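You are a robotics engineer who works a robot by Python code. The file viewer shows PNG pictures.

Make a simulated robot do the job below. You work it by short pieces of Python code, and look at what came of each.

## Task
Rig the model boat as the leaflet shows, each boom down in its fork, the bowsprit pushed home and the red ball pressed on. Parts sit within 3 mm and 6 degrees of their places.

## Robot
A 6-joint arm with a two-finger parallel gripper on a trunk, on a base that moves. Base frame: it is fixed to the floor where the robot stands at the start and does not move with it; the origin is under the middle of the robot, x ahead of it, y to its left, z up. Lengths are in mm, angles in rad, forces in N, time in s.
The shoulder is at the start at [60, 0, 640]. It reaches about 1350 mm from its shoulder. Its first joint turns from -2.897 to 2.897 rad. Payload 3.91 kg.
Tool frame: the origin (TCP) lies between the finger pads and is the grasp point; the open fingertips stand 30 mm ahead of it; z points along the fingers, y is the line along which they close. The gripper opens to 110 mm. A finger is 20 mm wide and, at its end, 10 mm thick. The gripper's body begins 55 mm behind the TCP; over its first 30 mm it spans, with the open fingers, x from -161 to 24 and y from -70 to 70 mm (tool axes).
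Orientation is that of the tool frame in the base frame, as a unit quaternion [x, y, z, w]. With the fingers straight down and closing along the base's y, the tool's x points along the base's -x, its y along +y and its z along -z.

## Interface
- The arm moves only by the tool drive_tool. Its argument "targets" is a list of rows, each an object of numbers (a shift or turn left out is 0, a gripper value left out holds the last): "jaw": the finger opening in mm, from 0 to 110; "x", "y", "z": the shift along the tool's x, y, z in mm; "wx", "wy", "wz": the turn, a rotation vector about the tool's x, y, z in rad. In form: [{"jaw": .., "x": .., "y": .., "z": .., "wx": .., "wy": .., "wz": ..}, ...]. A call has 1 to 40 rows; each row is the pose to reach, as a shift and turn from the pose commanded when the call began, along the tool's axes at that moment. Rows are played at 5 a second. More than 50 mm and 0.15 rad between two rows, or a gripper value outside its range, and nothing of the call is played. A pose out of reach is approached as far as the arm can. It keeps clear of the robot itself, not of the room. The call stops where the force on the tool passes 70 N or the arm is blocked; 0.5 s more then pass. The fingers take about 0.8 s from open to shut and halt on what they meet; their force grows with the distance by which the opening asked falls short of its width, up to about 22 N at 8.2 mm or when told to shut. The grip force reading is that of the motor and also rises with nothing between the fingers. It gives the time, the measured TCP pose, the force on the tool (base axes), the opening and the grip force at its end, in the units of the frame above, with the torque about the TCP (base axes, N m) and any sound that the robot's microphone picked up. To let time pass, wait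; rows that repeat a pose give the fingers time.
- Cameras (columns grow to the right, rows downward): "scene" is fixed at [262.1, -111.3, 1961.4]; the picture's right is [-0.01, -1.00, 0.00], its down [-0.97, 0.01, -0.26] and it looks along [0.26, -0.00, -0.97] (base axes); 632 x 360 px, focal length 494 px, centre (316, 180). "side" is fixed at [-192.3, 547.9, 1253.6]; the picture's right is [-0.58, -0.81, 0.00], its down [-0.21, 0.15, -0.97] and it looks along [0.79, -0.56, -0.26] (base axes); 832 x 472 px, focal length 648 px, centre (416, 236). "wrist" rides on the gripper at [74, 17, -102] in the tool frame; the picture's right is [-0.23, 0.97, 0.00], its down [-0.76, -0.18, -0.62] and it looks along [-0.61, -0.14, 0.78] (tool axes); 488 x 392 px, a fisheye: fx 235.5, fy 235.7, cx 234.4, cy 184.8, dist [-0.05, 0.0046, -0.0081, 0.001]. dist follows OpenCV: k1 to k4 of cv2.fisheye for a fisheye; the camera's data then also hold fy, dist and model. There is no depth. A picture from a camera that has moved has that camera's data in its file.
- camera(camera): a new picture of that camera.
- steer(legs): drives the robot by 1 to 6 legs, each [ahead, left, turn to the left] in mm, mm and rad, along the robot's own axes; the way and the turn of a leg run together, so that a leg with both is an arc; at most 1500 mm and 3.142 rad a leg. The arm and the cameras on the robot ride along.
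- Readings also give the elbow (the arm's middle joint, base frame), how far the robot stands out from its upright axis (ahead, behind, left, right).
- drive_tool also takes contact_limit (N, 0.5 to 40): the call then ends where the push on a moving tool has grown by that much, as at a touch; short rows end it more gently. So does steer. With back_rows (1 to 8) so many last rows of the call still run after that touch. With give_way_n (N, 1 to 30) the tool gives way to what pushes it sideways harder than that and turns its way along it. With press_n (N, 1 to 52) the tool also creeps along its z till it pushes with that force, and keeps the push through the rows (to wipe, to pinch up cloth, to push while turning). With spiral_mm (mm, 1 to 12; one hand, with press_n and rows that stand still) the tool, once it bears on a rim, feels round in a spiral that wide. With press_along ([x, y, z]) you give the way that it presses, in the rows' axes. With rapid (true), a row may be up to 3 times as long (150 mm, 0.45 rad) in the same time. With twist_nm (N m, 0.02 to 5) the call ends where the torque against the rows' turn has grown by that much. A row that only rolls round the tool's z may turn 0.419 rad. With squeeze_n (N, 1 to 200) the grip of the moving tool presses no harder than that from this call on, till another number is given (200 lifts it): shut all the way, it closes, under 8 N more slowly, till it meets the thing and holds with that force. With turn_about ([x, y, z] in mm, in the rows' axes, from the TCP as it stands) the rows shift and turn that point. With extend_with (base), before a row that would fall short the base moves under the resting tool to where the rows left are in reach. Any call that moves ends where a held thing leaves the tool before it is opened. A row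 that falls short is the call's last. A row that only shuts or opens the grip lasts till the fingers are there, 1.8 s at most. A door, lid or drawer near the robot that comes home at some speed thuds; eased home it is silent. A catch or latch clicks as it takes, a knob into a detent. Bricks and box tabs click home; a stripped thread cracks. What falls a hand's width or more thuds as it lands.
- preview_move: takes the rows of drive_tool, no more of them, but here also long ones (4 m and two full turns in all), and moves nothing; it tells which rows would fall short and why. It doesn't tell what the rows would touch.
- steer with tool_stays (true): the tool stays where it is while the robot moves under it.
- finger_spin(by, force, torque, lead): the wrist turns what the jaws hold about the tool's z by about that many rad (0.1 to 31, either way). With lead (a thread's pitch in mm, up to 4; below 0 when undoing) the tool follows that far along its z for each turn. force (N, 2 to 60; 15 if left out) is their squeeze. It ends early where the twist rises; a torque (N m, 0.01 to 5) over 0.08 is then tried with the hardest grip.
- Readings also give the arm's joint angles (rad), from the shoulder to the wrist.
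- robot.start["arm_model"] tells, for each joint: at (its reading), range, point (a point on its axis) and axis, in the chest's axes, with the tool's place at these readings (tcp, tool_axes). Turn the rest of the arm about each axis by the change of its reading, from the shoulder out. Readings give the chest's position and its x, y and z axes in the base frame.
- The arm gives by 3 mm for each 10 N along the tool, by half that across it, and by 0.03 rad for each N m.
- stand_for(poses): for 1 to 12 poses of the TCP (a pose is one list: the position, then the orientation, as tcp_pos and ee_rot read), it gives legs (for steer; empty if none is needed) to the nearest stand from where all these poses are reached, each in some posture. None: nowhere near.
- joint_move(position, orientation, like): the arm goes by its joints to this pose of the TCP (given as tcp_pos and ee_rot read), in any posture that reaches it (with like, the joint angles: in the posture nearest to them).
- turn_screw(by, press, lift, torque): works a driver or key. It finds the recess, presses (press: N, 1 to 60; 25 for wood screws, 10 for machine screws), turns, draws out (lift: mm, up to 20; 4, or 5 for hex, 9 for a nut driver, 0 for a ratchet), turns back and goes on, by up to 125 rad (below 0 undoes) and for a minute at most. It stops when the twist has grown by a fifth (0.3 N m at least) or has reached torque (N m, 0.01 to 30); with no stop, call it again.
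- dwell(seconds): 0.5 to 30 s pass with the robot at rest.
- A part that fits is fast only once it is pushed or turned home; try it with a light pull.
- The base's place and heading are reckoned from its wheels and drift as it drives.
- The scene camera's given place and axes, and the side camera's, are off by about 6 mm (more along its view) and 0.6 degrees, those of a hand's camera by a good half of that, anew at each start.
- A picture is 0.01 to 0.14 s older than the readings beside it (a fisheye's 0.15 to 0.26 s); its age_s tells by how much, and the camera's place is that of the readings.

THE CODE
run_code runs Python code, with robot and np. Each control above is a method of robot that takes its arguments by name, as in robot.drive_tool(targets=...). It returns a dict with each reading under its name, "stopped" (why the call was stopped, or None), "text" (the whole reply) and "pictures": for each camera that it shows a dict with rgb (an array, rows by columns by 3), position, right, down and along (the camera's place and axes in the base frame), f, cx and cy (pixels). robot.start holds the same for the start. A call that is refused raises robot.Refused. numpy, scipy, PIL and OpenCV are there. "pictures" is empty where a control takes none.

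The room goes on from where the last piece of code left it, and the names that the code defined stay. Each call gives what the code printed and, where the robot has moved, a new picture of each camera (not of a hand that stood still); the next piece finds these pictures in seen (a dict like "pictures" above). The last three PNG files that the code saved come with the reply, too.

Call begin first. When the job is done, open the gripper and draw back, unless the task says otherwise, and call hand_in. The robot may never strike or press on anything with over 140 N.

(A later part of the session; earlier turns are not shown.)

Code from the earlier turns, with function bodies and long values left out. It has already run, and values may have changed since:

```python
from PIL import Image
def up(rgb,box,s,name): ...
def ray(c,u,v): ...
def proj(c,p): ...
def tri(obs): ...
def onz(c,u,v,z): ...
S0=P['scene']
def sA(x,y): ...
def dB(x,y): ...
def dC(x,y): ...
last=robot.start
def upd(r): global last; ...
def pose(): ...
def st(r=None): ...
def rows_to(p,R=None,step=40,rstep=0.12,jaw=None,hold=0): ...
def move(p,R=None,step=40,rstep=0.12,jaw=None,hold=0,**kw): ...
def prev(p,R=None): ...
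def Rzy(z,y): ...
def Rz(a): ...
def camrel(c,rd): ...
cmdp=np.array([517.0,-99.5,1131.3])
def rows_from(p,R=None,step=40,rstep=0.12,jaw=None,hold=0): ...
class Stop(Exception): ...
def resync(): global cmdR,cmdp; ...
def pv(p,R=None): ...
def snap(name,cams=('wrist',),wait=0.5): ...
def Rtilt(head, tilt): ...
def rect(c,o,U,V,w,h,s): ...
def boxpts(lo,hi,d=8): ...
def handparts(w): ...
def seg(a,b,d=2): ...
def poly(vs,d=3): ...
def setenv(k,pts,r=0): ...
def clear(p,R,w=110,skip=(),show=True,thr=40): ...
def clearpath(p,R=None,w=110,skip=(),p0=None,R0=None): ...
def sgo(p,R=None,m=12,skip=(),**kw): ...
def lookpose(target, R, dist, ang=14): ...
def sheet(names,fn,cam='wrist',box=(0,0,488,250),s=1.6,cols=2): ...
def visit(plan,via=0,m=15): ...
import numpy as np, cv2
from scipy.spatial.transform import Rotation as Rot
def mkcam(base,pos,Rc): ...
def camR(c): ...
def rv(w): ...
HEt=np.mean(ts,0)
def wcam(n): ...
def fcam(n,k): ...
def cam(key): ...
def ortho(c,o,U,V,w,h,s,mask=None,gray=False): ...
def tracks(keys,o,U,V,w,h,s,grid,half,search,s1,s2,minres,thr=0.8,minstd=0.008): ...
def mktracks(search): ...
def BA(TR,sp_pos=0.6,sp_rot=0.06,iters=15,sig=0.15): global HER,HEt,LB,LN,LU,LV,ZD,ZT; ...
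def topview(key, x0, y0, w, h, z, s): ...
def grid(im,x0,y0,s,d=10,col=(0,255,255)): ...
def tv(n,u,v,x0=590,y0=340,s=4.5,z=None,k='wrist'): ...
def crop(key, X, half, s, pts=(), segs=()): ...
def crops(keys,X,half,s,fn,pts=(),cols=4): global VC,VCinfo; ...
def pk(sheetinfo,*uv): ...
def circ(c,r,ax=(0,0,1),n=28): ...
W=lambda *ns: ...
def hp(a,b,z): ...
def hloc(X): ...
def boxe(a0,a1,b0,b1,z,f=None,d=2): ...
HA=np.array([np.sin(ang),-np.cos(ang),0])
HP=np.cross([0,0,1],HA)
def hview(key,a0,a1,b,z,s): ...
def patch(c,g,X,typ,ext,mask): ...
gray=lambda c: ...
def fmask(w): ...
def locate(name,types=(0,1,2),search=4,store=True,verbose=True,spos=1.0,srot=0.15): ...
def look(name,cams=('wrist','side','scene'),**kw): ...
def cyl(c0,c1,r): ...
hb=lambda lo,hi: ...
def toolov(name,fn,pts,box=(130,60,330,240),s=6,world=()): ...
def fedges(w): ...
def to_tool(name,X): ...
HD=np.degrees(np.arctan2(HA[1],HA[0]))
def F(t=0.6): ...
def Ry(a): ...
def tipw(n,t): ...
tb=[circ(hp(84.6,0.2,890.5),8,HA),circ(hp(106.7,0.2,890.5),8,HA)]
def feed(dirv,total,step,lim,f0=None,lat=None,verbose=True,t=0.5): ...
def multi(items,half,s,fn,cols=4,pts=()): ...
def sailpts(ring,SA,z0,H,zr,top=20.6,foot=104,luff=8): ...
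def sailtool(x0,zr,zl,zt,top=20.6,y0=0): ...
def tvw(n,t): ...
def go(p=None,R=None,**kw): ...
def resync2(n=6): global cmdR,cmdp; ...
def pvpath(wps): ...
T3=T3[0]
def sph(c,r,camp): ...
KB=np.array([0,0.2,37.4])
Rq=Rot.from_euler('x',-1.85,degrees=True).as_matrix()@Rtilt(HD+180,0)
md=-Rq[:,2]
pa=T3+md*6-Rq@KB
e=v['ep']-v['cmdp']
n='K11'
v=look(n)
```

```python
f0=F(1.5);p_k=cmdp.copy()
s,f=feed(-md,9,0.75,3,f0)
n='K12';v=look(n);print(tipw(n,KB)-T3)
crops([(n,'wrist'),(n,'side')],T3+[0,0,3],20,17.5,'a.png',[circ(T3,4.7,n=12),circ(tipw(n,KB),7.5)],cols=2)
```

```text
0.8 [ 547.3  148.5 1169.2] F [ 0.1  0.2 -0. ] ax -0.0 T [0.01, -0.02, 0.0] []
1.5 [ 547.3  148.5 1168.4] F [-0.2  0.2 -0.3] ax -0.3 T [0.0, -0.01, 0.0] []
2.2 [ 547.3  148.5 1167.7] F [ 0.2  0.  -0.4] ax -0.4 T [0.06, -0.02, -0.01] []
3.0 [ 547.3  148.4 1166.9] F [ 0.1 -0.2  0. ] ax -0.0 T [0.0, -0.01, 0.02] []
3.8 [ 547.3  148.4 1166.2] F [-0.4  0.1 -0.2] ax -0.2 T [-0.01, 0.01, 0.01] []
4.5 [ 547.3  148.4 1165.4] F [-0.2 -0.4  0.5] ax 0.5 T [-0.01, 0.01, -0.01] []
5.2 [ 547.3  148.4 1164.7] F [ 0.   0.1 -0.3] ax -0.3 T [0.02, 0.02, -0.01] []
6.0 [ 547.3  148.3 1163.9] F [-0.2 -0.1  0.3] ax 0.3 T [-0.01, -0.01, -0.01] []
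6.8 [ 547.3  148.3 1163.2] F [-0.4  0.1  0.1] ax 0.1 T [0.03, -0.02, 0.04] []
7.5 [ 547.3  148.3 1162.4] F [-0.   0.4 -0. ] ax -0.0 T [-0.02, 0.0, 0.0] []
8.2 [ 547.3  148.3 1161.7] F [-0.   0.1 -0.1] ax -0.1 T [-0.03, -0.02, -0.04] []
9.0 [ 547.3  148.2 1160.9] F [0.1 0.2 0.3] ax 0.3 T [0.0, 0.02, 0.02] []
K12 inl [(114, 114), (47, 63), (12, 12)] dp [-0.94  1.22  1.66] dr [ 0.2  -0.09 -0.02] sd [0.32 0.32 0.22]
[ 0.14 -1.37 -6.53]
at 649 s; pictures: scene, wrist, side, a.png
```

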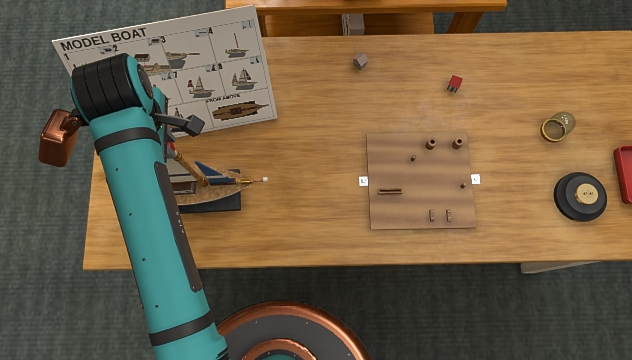

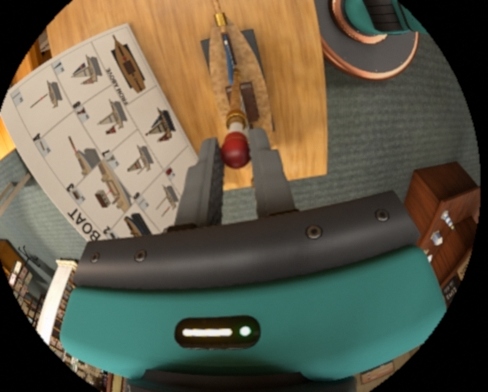

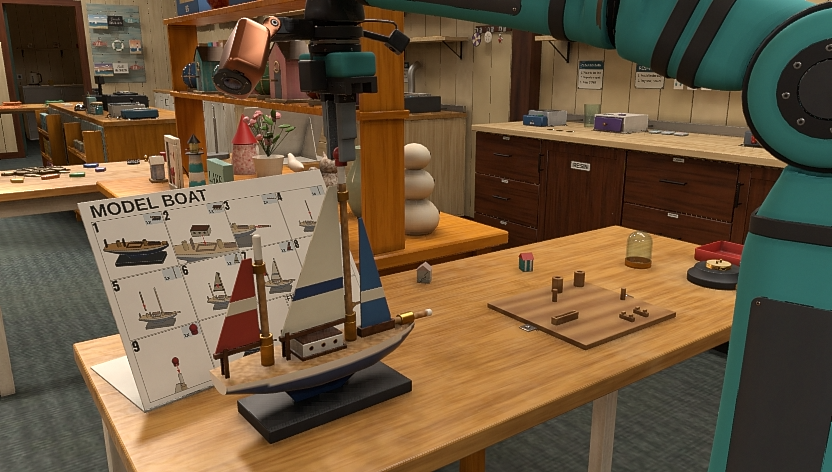

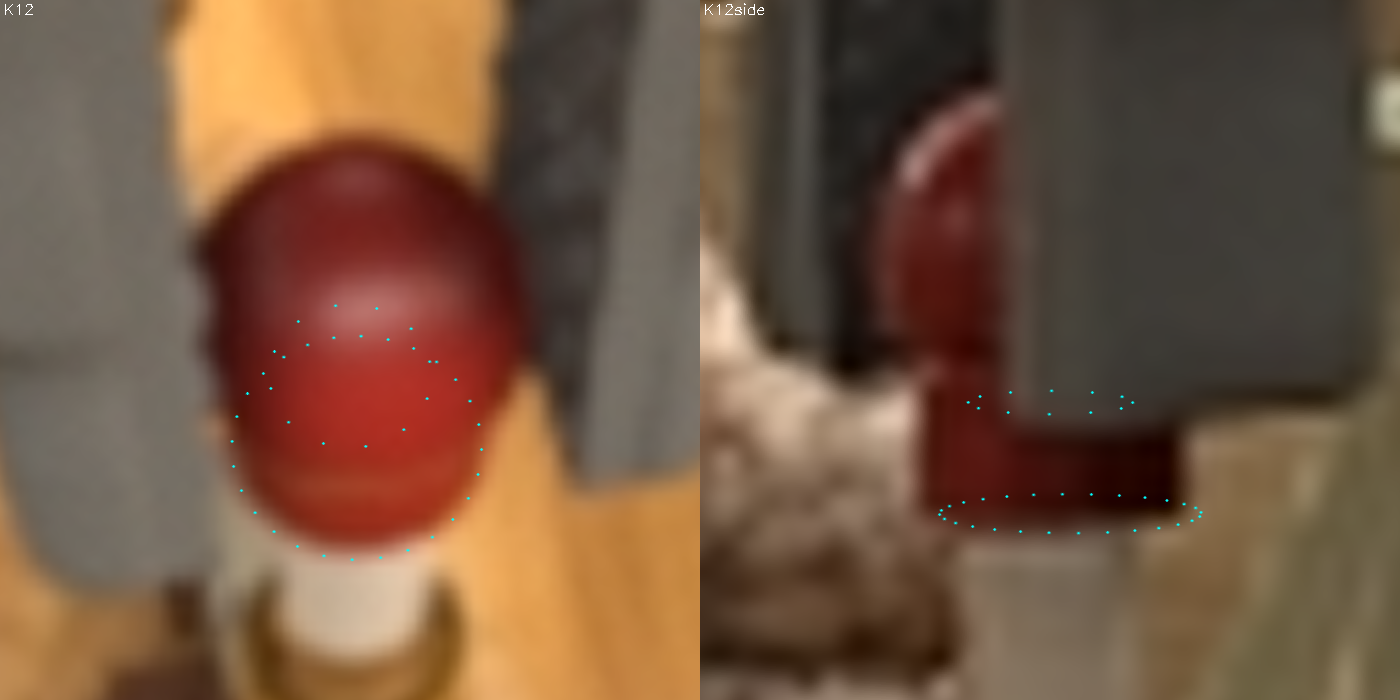

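```python
s,f=feed(-md,12,0.75,10,f0,lat=4)
n='K13';v=look(n);print(tipw(n,KB)-T3);st()
crops([(n,'wrist'),(n,'side')],T3+[0,0,0],20,17.5,'a.png',[circ(T3,4.7,n=12),circ(tipw(n,KB),7.5)],cols=2)
```

```text
0.8 [ 547.3  148.2 1160.2] F [-0.4  0.1  0.1] ax 0.1 T [0.02, -0.02, -0.01] []
1.5 [ 547.3  148.2 1159.4] F [-0.   0.4  1.2] ax 1.2 T [-0.01, 0.01, 0.01] []
2.2 [ 547.3  148.2 1158.7] F [ 0.  -0.1  2.4] ax 2.4 T [0.02, -0.01, 0.02] []
3.0 [ 547.3  148.1 1157.9] F [-0.1  0.1  5.1] ax 5.1 T [0.02, 0.02, -0.01] []
3.8 [ 547.3  148.1 1157.2] F [0.1 0.1 5. ] ax 5.0 T [0.02, 0.01, -0.04] []
4.5 [ 547.3  148.1 1156.4] F [ 0.1 -0.2  8. ] ax 8.0 T [0.0, -0.01, -0.01] []
5.2 [ 547.3  148.1 1155.7] F [-0.1  0.4  7.7] ax 7.7 T [0.01, -0.01, 0.0] []
err [0.7 0.4 4.5] [ 0.31 -0.12 -0.06]
t 655.3 pos [548.0, 148.4, 1159.4] q [0.723, -0.691, 0.01, 0.009] F [-0.1, 0.2, 9.7] T [0.01, 0.03, 0.0] w 18.5 ff 21.6 stop None
    joints allow a turn about the tool's z of: [4.189, -1.571]
    heard: snap
6.0 [ 547.3  148.  1154.9] F [ 0.1  0.3 10.4] ax 10.4 T [0.0, 0.02, 0.02] []
K13 inl [(88, 88), (37, 45), (6, 6)] dp [-1.55  1.29  4.67] dr [ 0.23 -0.21 -0.03] sd [0.38 0.36 0.27]
[-0.4  -1.48 -9.53]
t 656.3 pos [547.9, 148.6, 1159.4] q [0.723, -0.691, 0.011, 0.009] F [-0.4, 1.3, 10.3] T [0.0, -0.04, -0.01] w 18.5 ff 21.5 stop None
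    mean force: [-0.03, 0.26, 10.19]
at 656 s; pictures: scene, wrist, side, a.png
```

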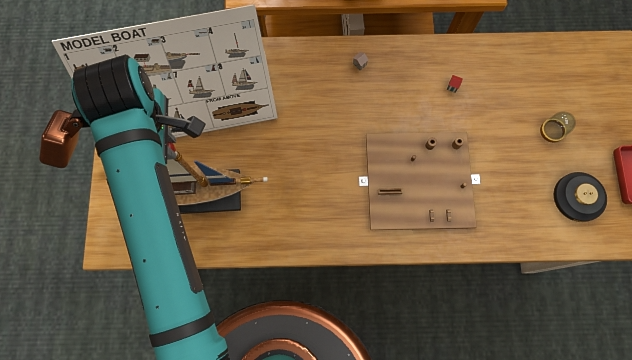

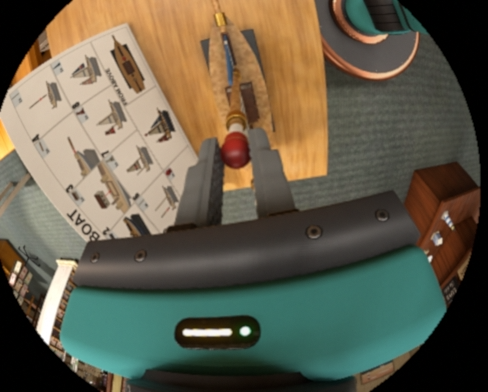

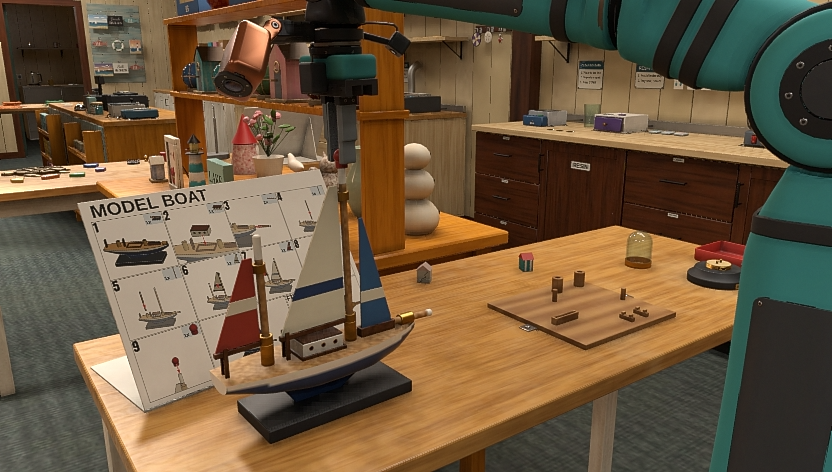

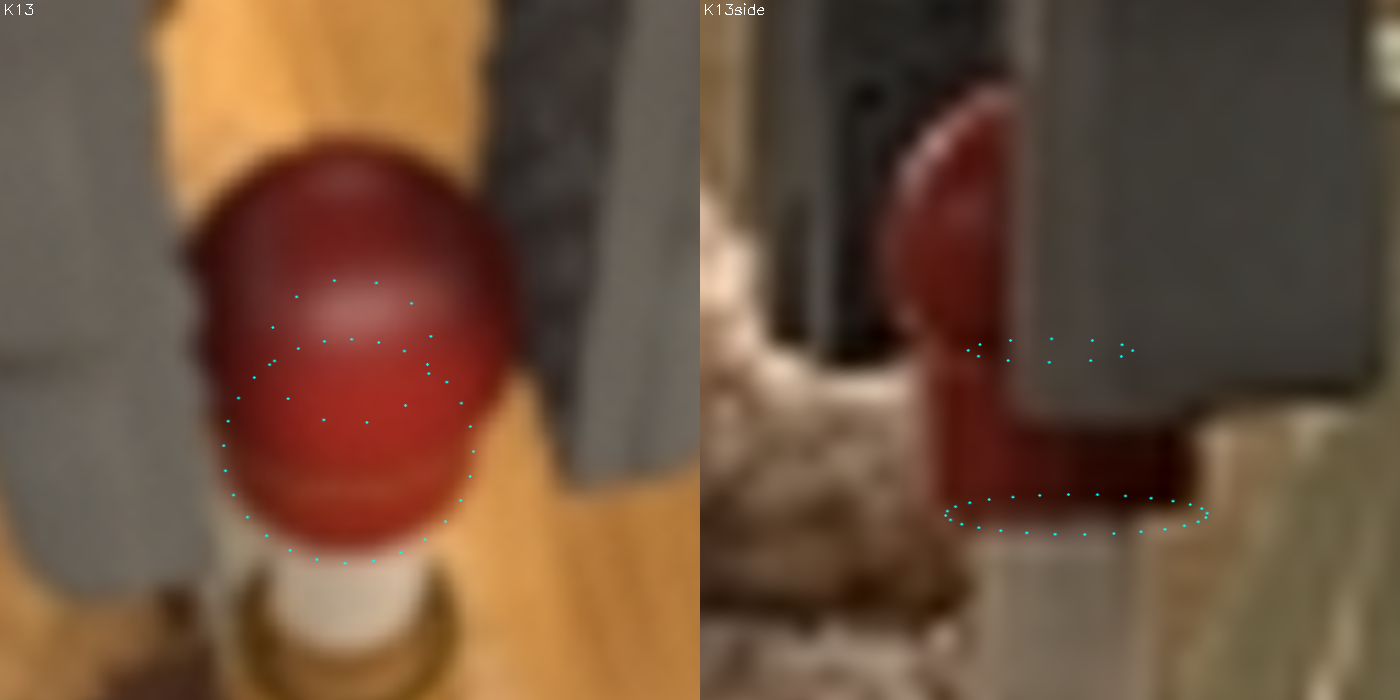

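```python
s,f=feed(-md,0.75,0.75,14,f0)
n='K14';v=look(n);print(tipw(n,KB)-T3)
go(cmdp+md*4.3,step=1.5);print('unloaded',F()-f0);n='K15';look(n);print(tipw(n,KB)-T3)
s,f=feed(md,3,1,2.5,f0);n='K16';look(n);print(tipw(n,KB)-T3)
crops([('K15','wrist'),('K16','wrist'),('K15','side'),('K16','side')],T3+[0,0,-15],32,10,'a.png',[circ(T3-md*30,4.7,n=12)],cols=2)
```

```text
err [-0.1 -0.4  4.5] [ 0.23 -0.2  -0.05]
t 656.7 pos [547.2, 147.6, 1158.7] q [0.723, -0.691, 0.011, 0.009] F [-0.9, 0.3, 11.7] T [0.0, 0.01, 0.01] w 18.5 ff 22.1 stop None
    joints allow a turn about the tool's z of: [4.189, -1.571]
0.8 [ 547.3  148.  1154.2] F [ 0.5  0.3 11.8] ax 11.8 T [-0.02, 0.01, 0.0] []
K14 inl [(88, 88), (43, 56), (8, 8)] dp [-1.51  0.78  4.93] dr [ 0.24 -0.23 -0.02] sd [0.38 0.36 0.28]
[ -0.35  -2.   -10.01]
unloaded [-0.24  0.07  3.44]
K15 inl [(112, 112), (54, 70), (14, 14)] dp [-1.19  0.93  1.53] dr [ 0.22 -0.14 -0.01] sd [0.3  0.32 0.2 ]
[-0.09 -1.72 -9.12]
1.0 [ 547.3  148.2 1159.5] F [-0.2  0.2  1.8] ax -1.9 T [0.0, 0.04, 0.03] []
2.0 [ 547.3  148.2 1160.5] F [ 0.3 -0.1 -0.6] ax 0.6 T [-0.05, -0.01, -0.02] []
3.0 [ 547.3  148.3 1161.5] F [0.2 0.2 0.1] ax -0.1 T [0.0, -0.03, -0.02] []
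K16 inl [(112, 112), (54, 69), (15, 15)] dp [-1.36  1.02  0.22] dr [ 0.21 -0.09 -0.  ] sd [0.3  0.31 0.2 ]
[-0.29 -1.55 -7.43]
at 664 s; pictures: scene, wrist, side, a.png
```

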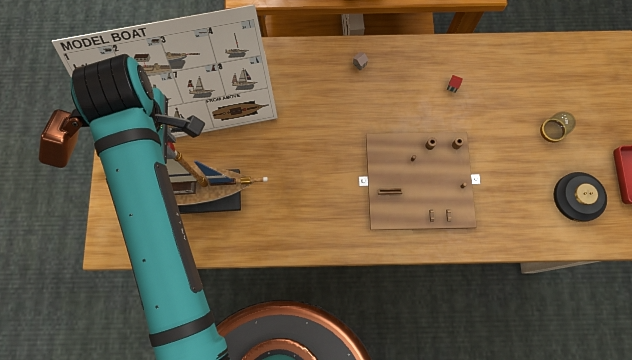

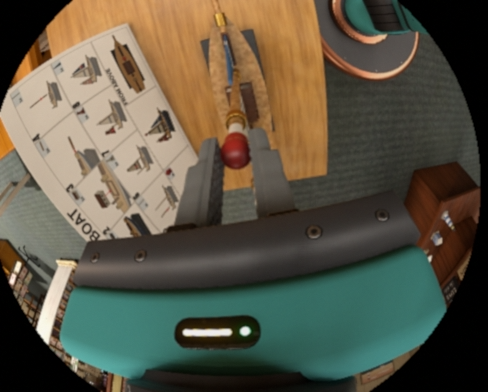

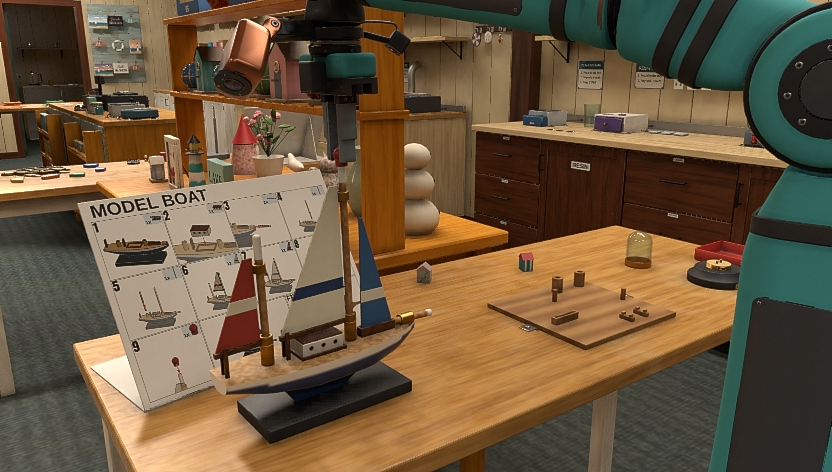

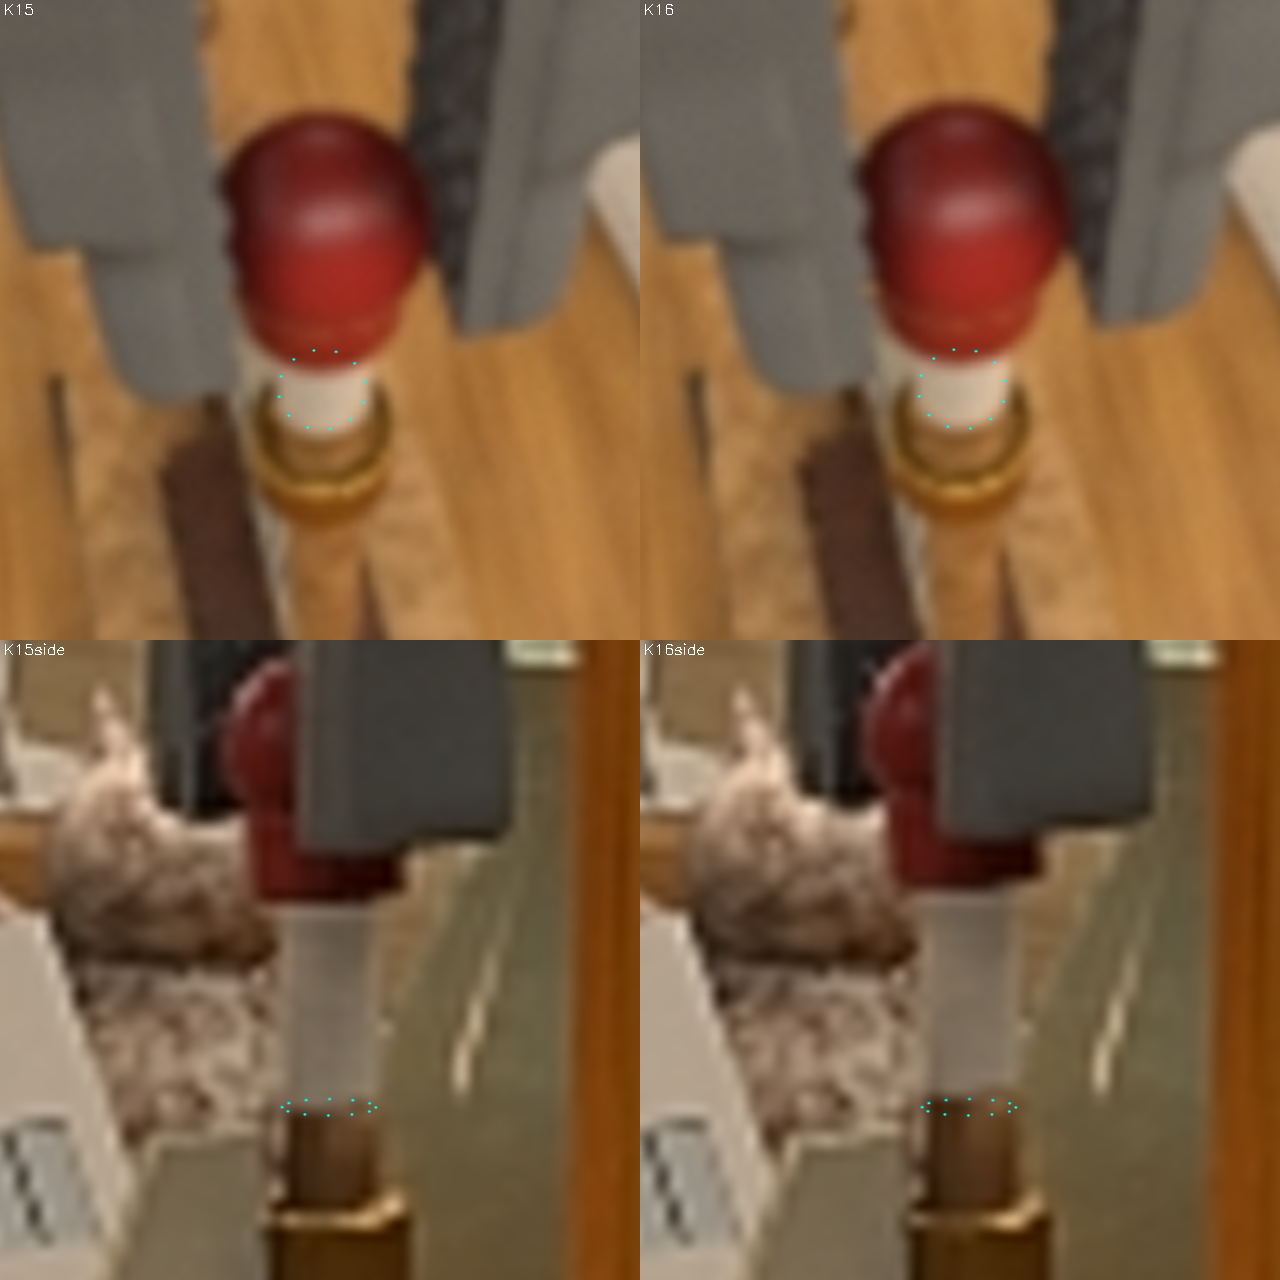

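```python
HEARD=[]
def upd(r):
    global last
    last=r
    for l in r['text'].split('\n'):
        if l.startswith('heard'): HEARD.append((r['t'],l)); print('SOUND',r['t'],l)
    return r
s,f=feed(-md,6,1,4,f0)
go(cmdp+md*1.2);print(F()-f0)
go(jaw=26,hold=4);go(jaw=44,hold=3)
go(cmdp+md*45,step=10);go(jaw=110,hold=3)
n='Z0';v=look(n)
setenv('ballon',cyl(T3-md*10,T3+md*17,10))
sgo([545,-30,1225],Rtilt(HD+180,0))
sgo([520,-60,1080],Rtilt(HD+180,30),step=25);v=look('Z1')
crops([('Z1','side')],hp(-25,0,1000),185,3.6,'a.png',cols=1)
```

```text
1.0 [ 547.3  148.2 1160.5] F [-0.   0.  -0.3] ax -0.3 T [0.0, -0.03, 0.0] []
2.0 [ 547.3  148.2 1159.5] F [ 0.2 -0.   0.1] ax 0.1 T [-0.02, -0.04, -0.02] []
3.0 [ 547.3  148.2 1158.5] F [0.1 0.  2.5] ax 2.5 T [0.01, -0.01, -0.03] []
4.0 [ 547.3  148.1 1157.5] F [0.3 0.1 5.5] ax 5.5 T [0.0, -0.02, -0.01] []
[-0.43 -0.08  3.23]
Z0 inl [(112, 113), (59, 84), (15, 16)] dp [-1.65  0.14  0.16] dr [0.16 0.08 0.01] sd [0.36 0.34 0.2 ]
Z1 inl [(79, 79), (0, 0), (22, 22)] dp [-1.   -0.29  0.39] dr [ 0.03 -0.09  0.14] sd [0.38 0.41 0.34]
at 679 s; pictures: scene, wrist, side, a.png
```

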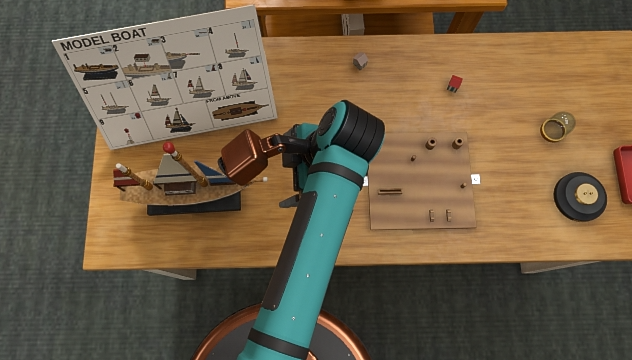

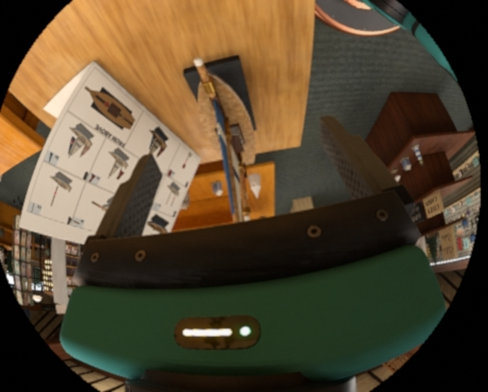

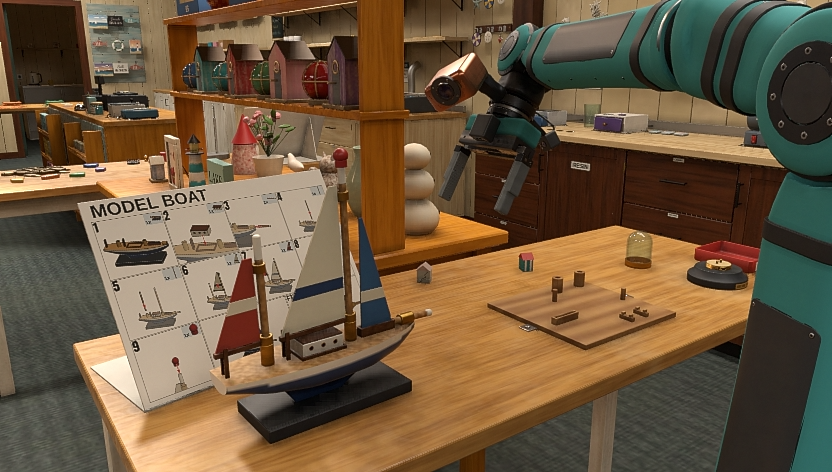

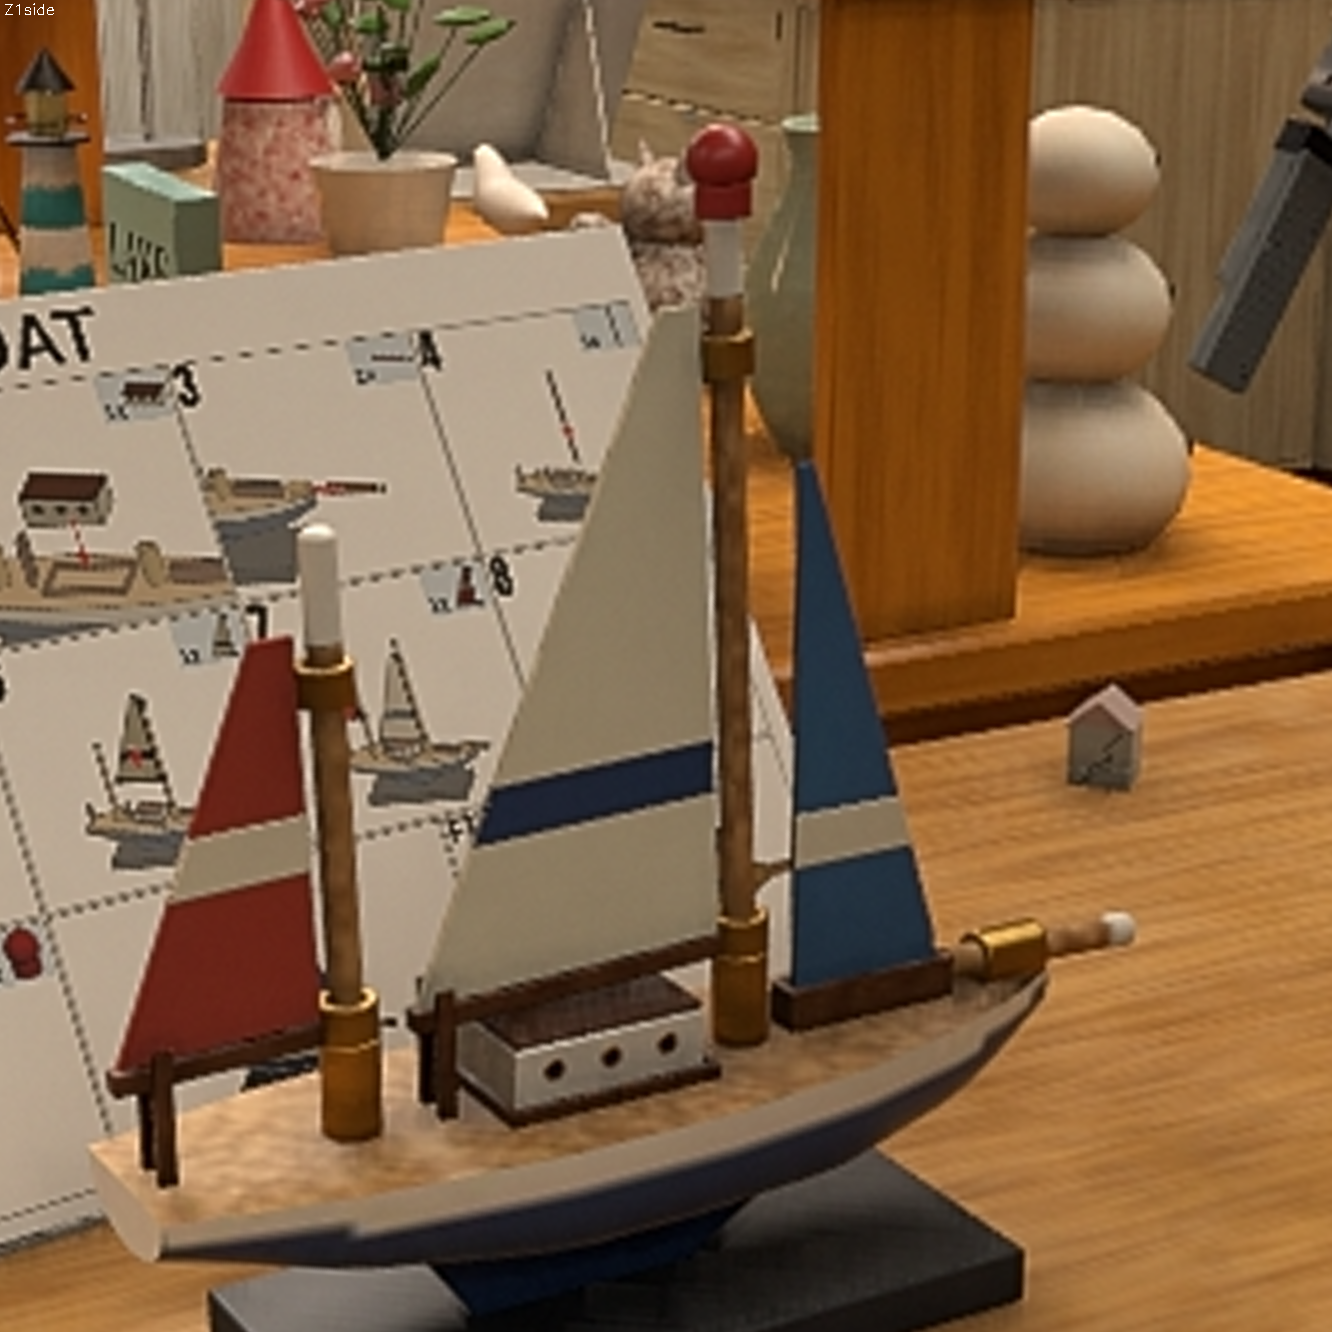

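```python
Rn=Rtilt(HD+90,0)
pa=hp(143+10+8,0.4,910.5)
sgo([520,-80,1050],Rn,step=25,jaw=0)
clear(pa,Rn,0)
sgo(pa+[0,0,50],step=20)
sgo(pa,step=10,m=5,contact_limit=2)
n='Z2';v=look(n);print(hloc(v['ep']))
crops([(n,'wrist'),(n,'side')],hp(115,0,892),55,6.4,'a.png',tb,cols=2)
```

```text
[(7.0, 'fing', 'sprit'), (38.0, 'fing', 'hull'), (38.6, 'body', 'jib'), (39.6, 'fing', 'hullfit')]
Z2 inl [(8, 8), (13, 18), (18, 18)] dp [-0.79  1.   -0.92] dr [ 0.16 -0.13  0.07] sd [0.11 0.26 0.16]
[159.96  -0.34 909.58]
at 687 s; pictures: scene, wrist, side, a.png
```

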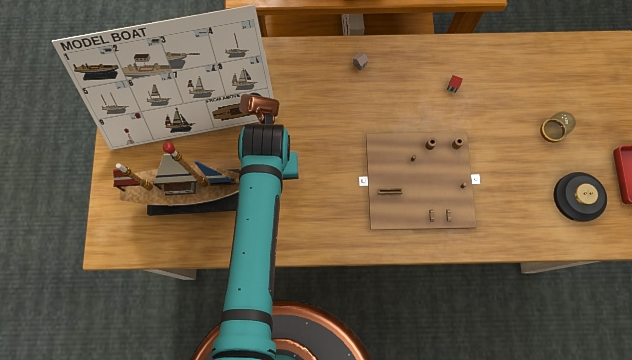

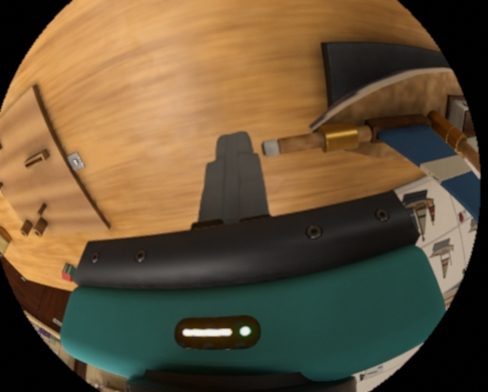

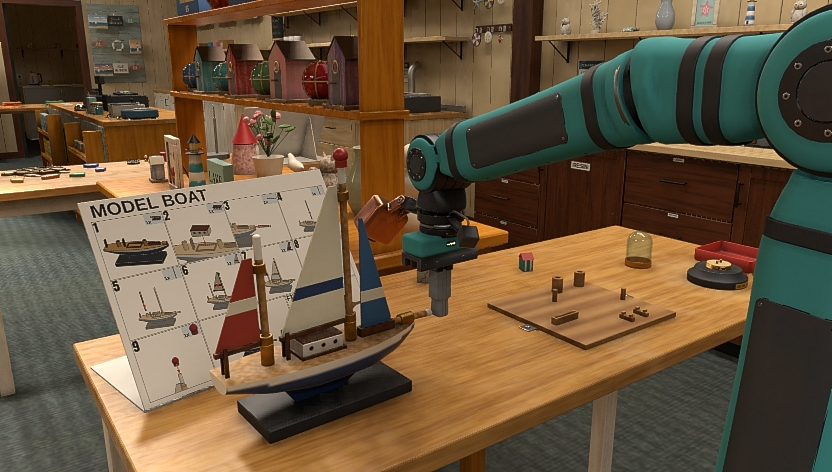

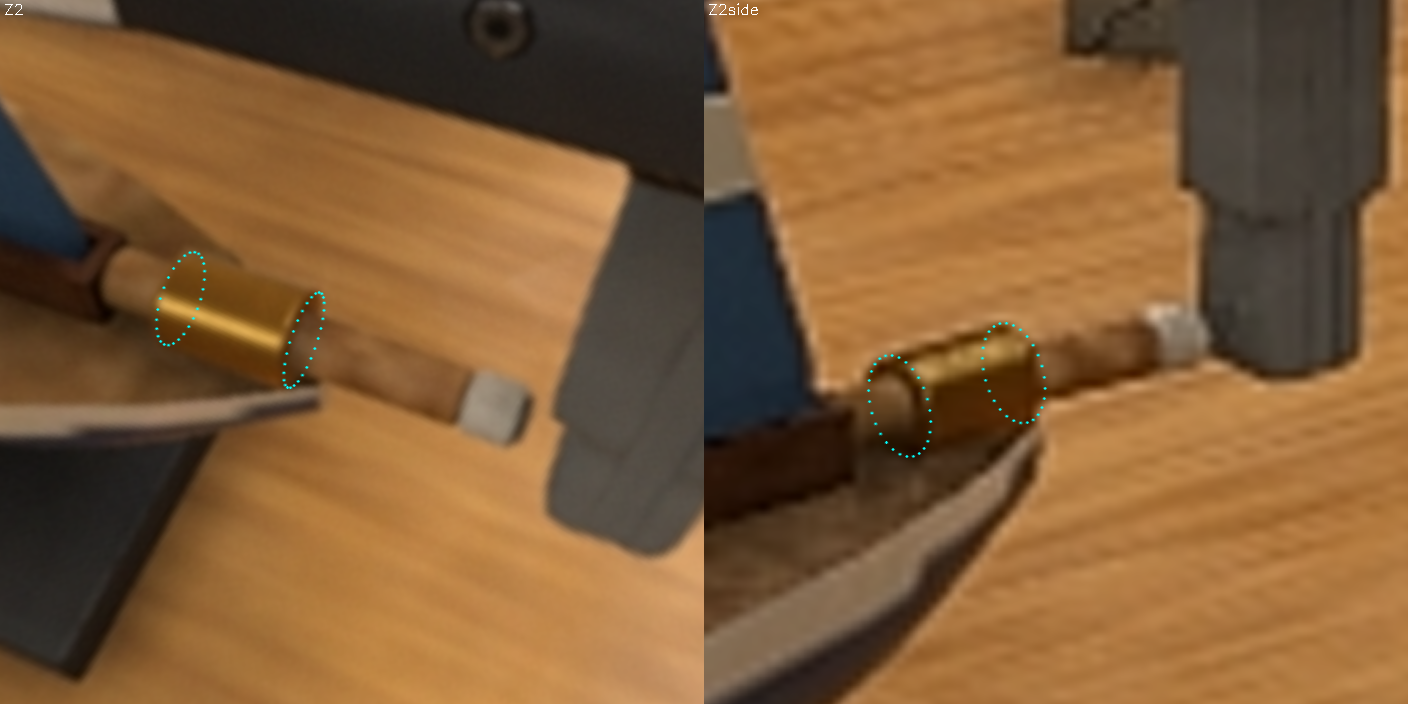

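```python
go(cmdp+HP*0.6-HA*5,step=2)
f0=F(1.5);hist=[]
for i in range(16):
    go(cmdp-HA*0.6,step=2,hold=0);f=F(0.7)-f0;ax=f@HA;hist.append(ax);print(i,f.round(1),round(ax,1))
    if ax>12.5 or (len(hist)>3 and ax>5 and ax-hist[-4]<1.0): break
n='Z3';v=look(n);print(hloc(v['ep']),HEARD)
go(cmdp+HA*12,step=2)
n='Z4';v=look(n);locate(n,types=(1,),store=False);locate(n,types=(0,2),store=False)
crops([('Z2','wrist'),(n,'wrist')],hp(105,0,892),48,7.3,'a.png',tb+[circ(hp(143,0.3,890.5),4.7,HA)],cols=2)
```

```text
0 [-0.1 -0.2  0.1] 0.1
1 [-0.2 -0.1  0. ] 0.1
2 [-0.2  0.3 -0.3] -0.3
3 [-0.1 -1.8  0.5] 1.8
4 [ 0.1 -3.   0.6] 3.0
5 [ 0.2 -6.2  0.6] 6.2
6 [ 0.3 -6.   0.2] 6.0
7 [ 0.  -6.8  0.2] 6.8
8 [ 0.1 -9.  -0.2] 9.0
9 [  0.2 -10.3   0.2] 10.3
10 [ 0.2 -9.5  0.2] 9.5
11 [ 0.6 -9.3  0.4] 9.3
Z3 inl [(7, 8), (0, 0), (18, 22)] dp [ 0.24 -1.38  0.08] dr [-0.16  0.03 -0.07] sd [0.23 0.37 0.25]
[150.19   1.17 910.58] []
Z4 inl [(9, 9), (12, 18), (18, 19)] dp [-0.35 -0.08 -1.04] dr [ 0.22 -0.24  0.09] sd [0.12 0.28 0.17]
Z4 inl [(0, 0), (14, 17), (0, 0)] dp [-0.43 -0.79 -0.15] dr [0.04 0.01 0.01] sd [0.39 0.59 0.66]
Z4 inl [(9, 9), (0, 0), (18, 20)] dp [-0.05  1.12 -0.34] dr [ 0.16 -0.04  0.02] sd [0.22 0.37 0.25]
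at 705 s; pictures: scene, wrist, side, a.png
```

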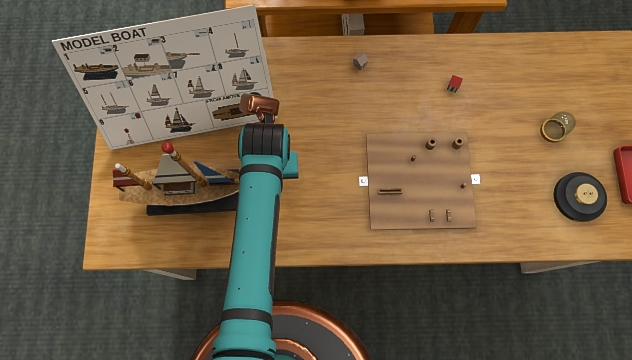

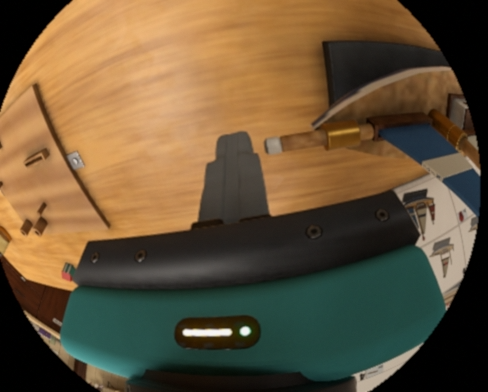

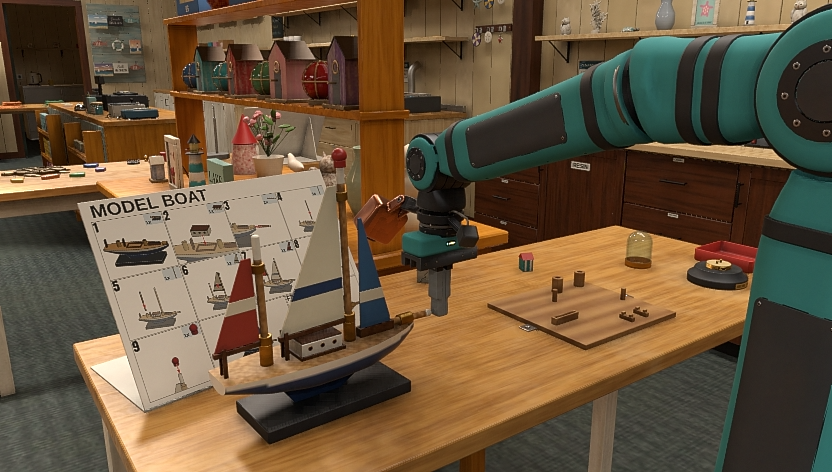

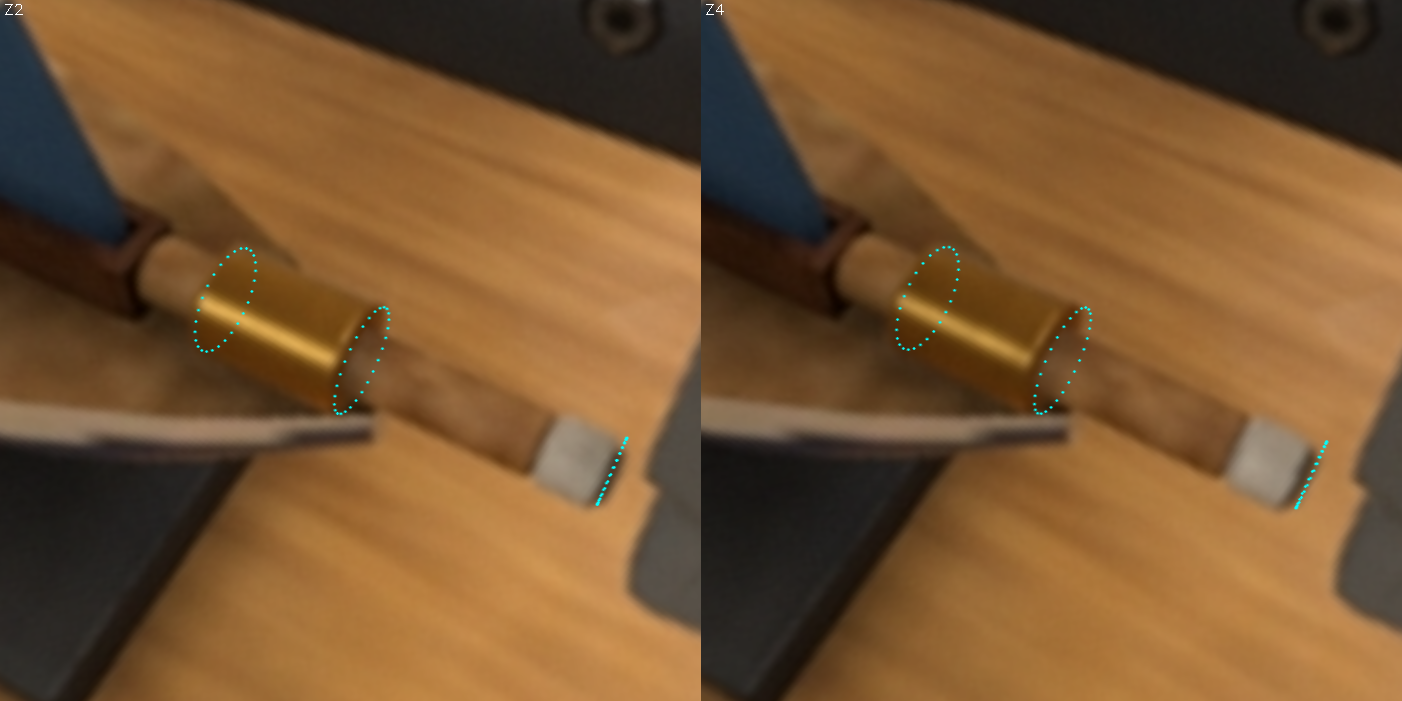

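```python
go(cmdp+HA*25,step=10);sgo(cmdp+[0,-20,120],step=25);go(jaw=110,hold=3)
Ri=Rtilt(10,45)
sgo([400,-40,1120],Rtilt(5,20),step=30)
sgo([380,170,1120],Ri,step=30);v=look('Z5',types=(0,2))
sgo([380,-60,1180],Rtilt(0,10),step=30);sgo([330,-420,1150],Rtilt(0,0),step=35)
upd(robot.dwell(seconds=3));v=snap('Z6',('wrist','side','scene'));st()
a=crop(('Z6','side'),hp(-25,0,1005),180,3.6)[0]
Image.fromarray(a).save('a.png')
d=np.abs(v['scene']['rgb'].astype(int)-S0['rgb'].astype(int)).max(2).astype(np.uint8)
Image.fromarray(np.vstack([v['scene']['rgb'],np.repeat(np.clip(d*2.,0,255).astype(np.uint8)[...,None],3,2)])).resize((1264,1440)).save('b.png')
Image.fromarray(crop(('Z5','wrist'),hp(-25,0,960),170,3.6)[0]).save('c.png')
```

```text
Z5 inl [(39, 41), (0, 0), (6, 6)] dp [-0.95  0.58  0.35] dr [0.04 0.06 0.07] sd [0.46 0.7  0.67]
t 722.7 pos [331.6, -421.6, 1145.7] q [-0.001, 1.0, 0.001, -0.001] F [-0.7, -0.2, 1.2] T [0.01, -0.02, -0.01] w 110.0 ff 0.1 stop None
    mean force: [0.03, -0.03, 0.42]
at 723 s; pictures: scene, wrist, side, a.png, b.png, c.png
```

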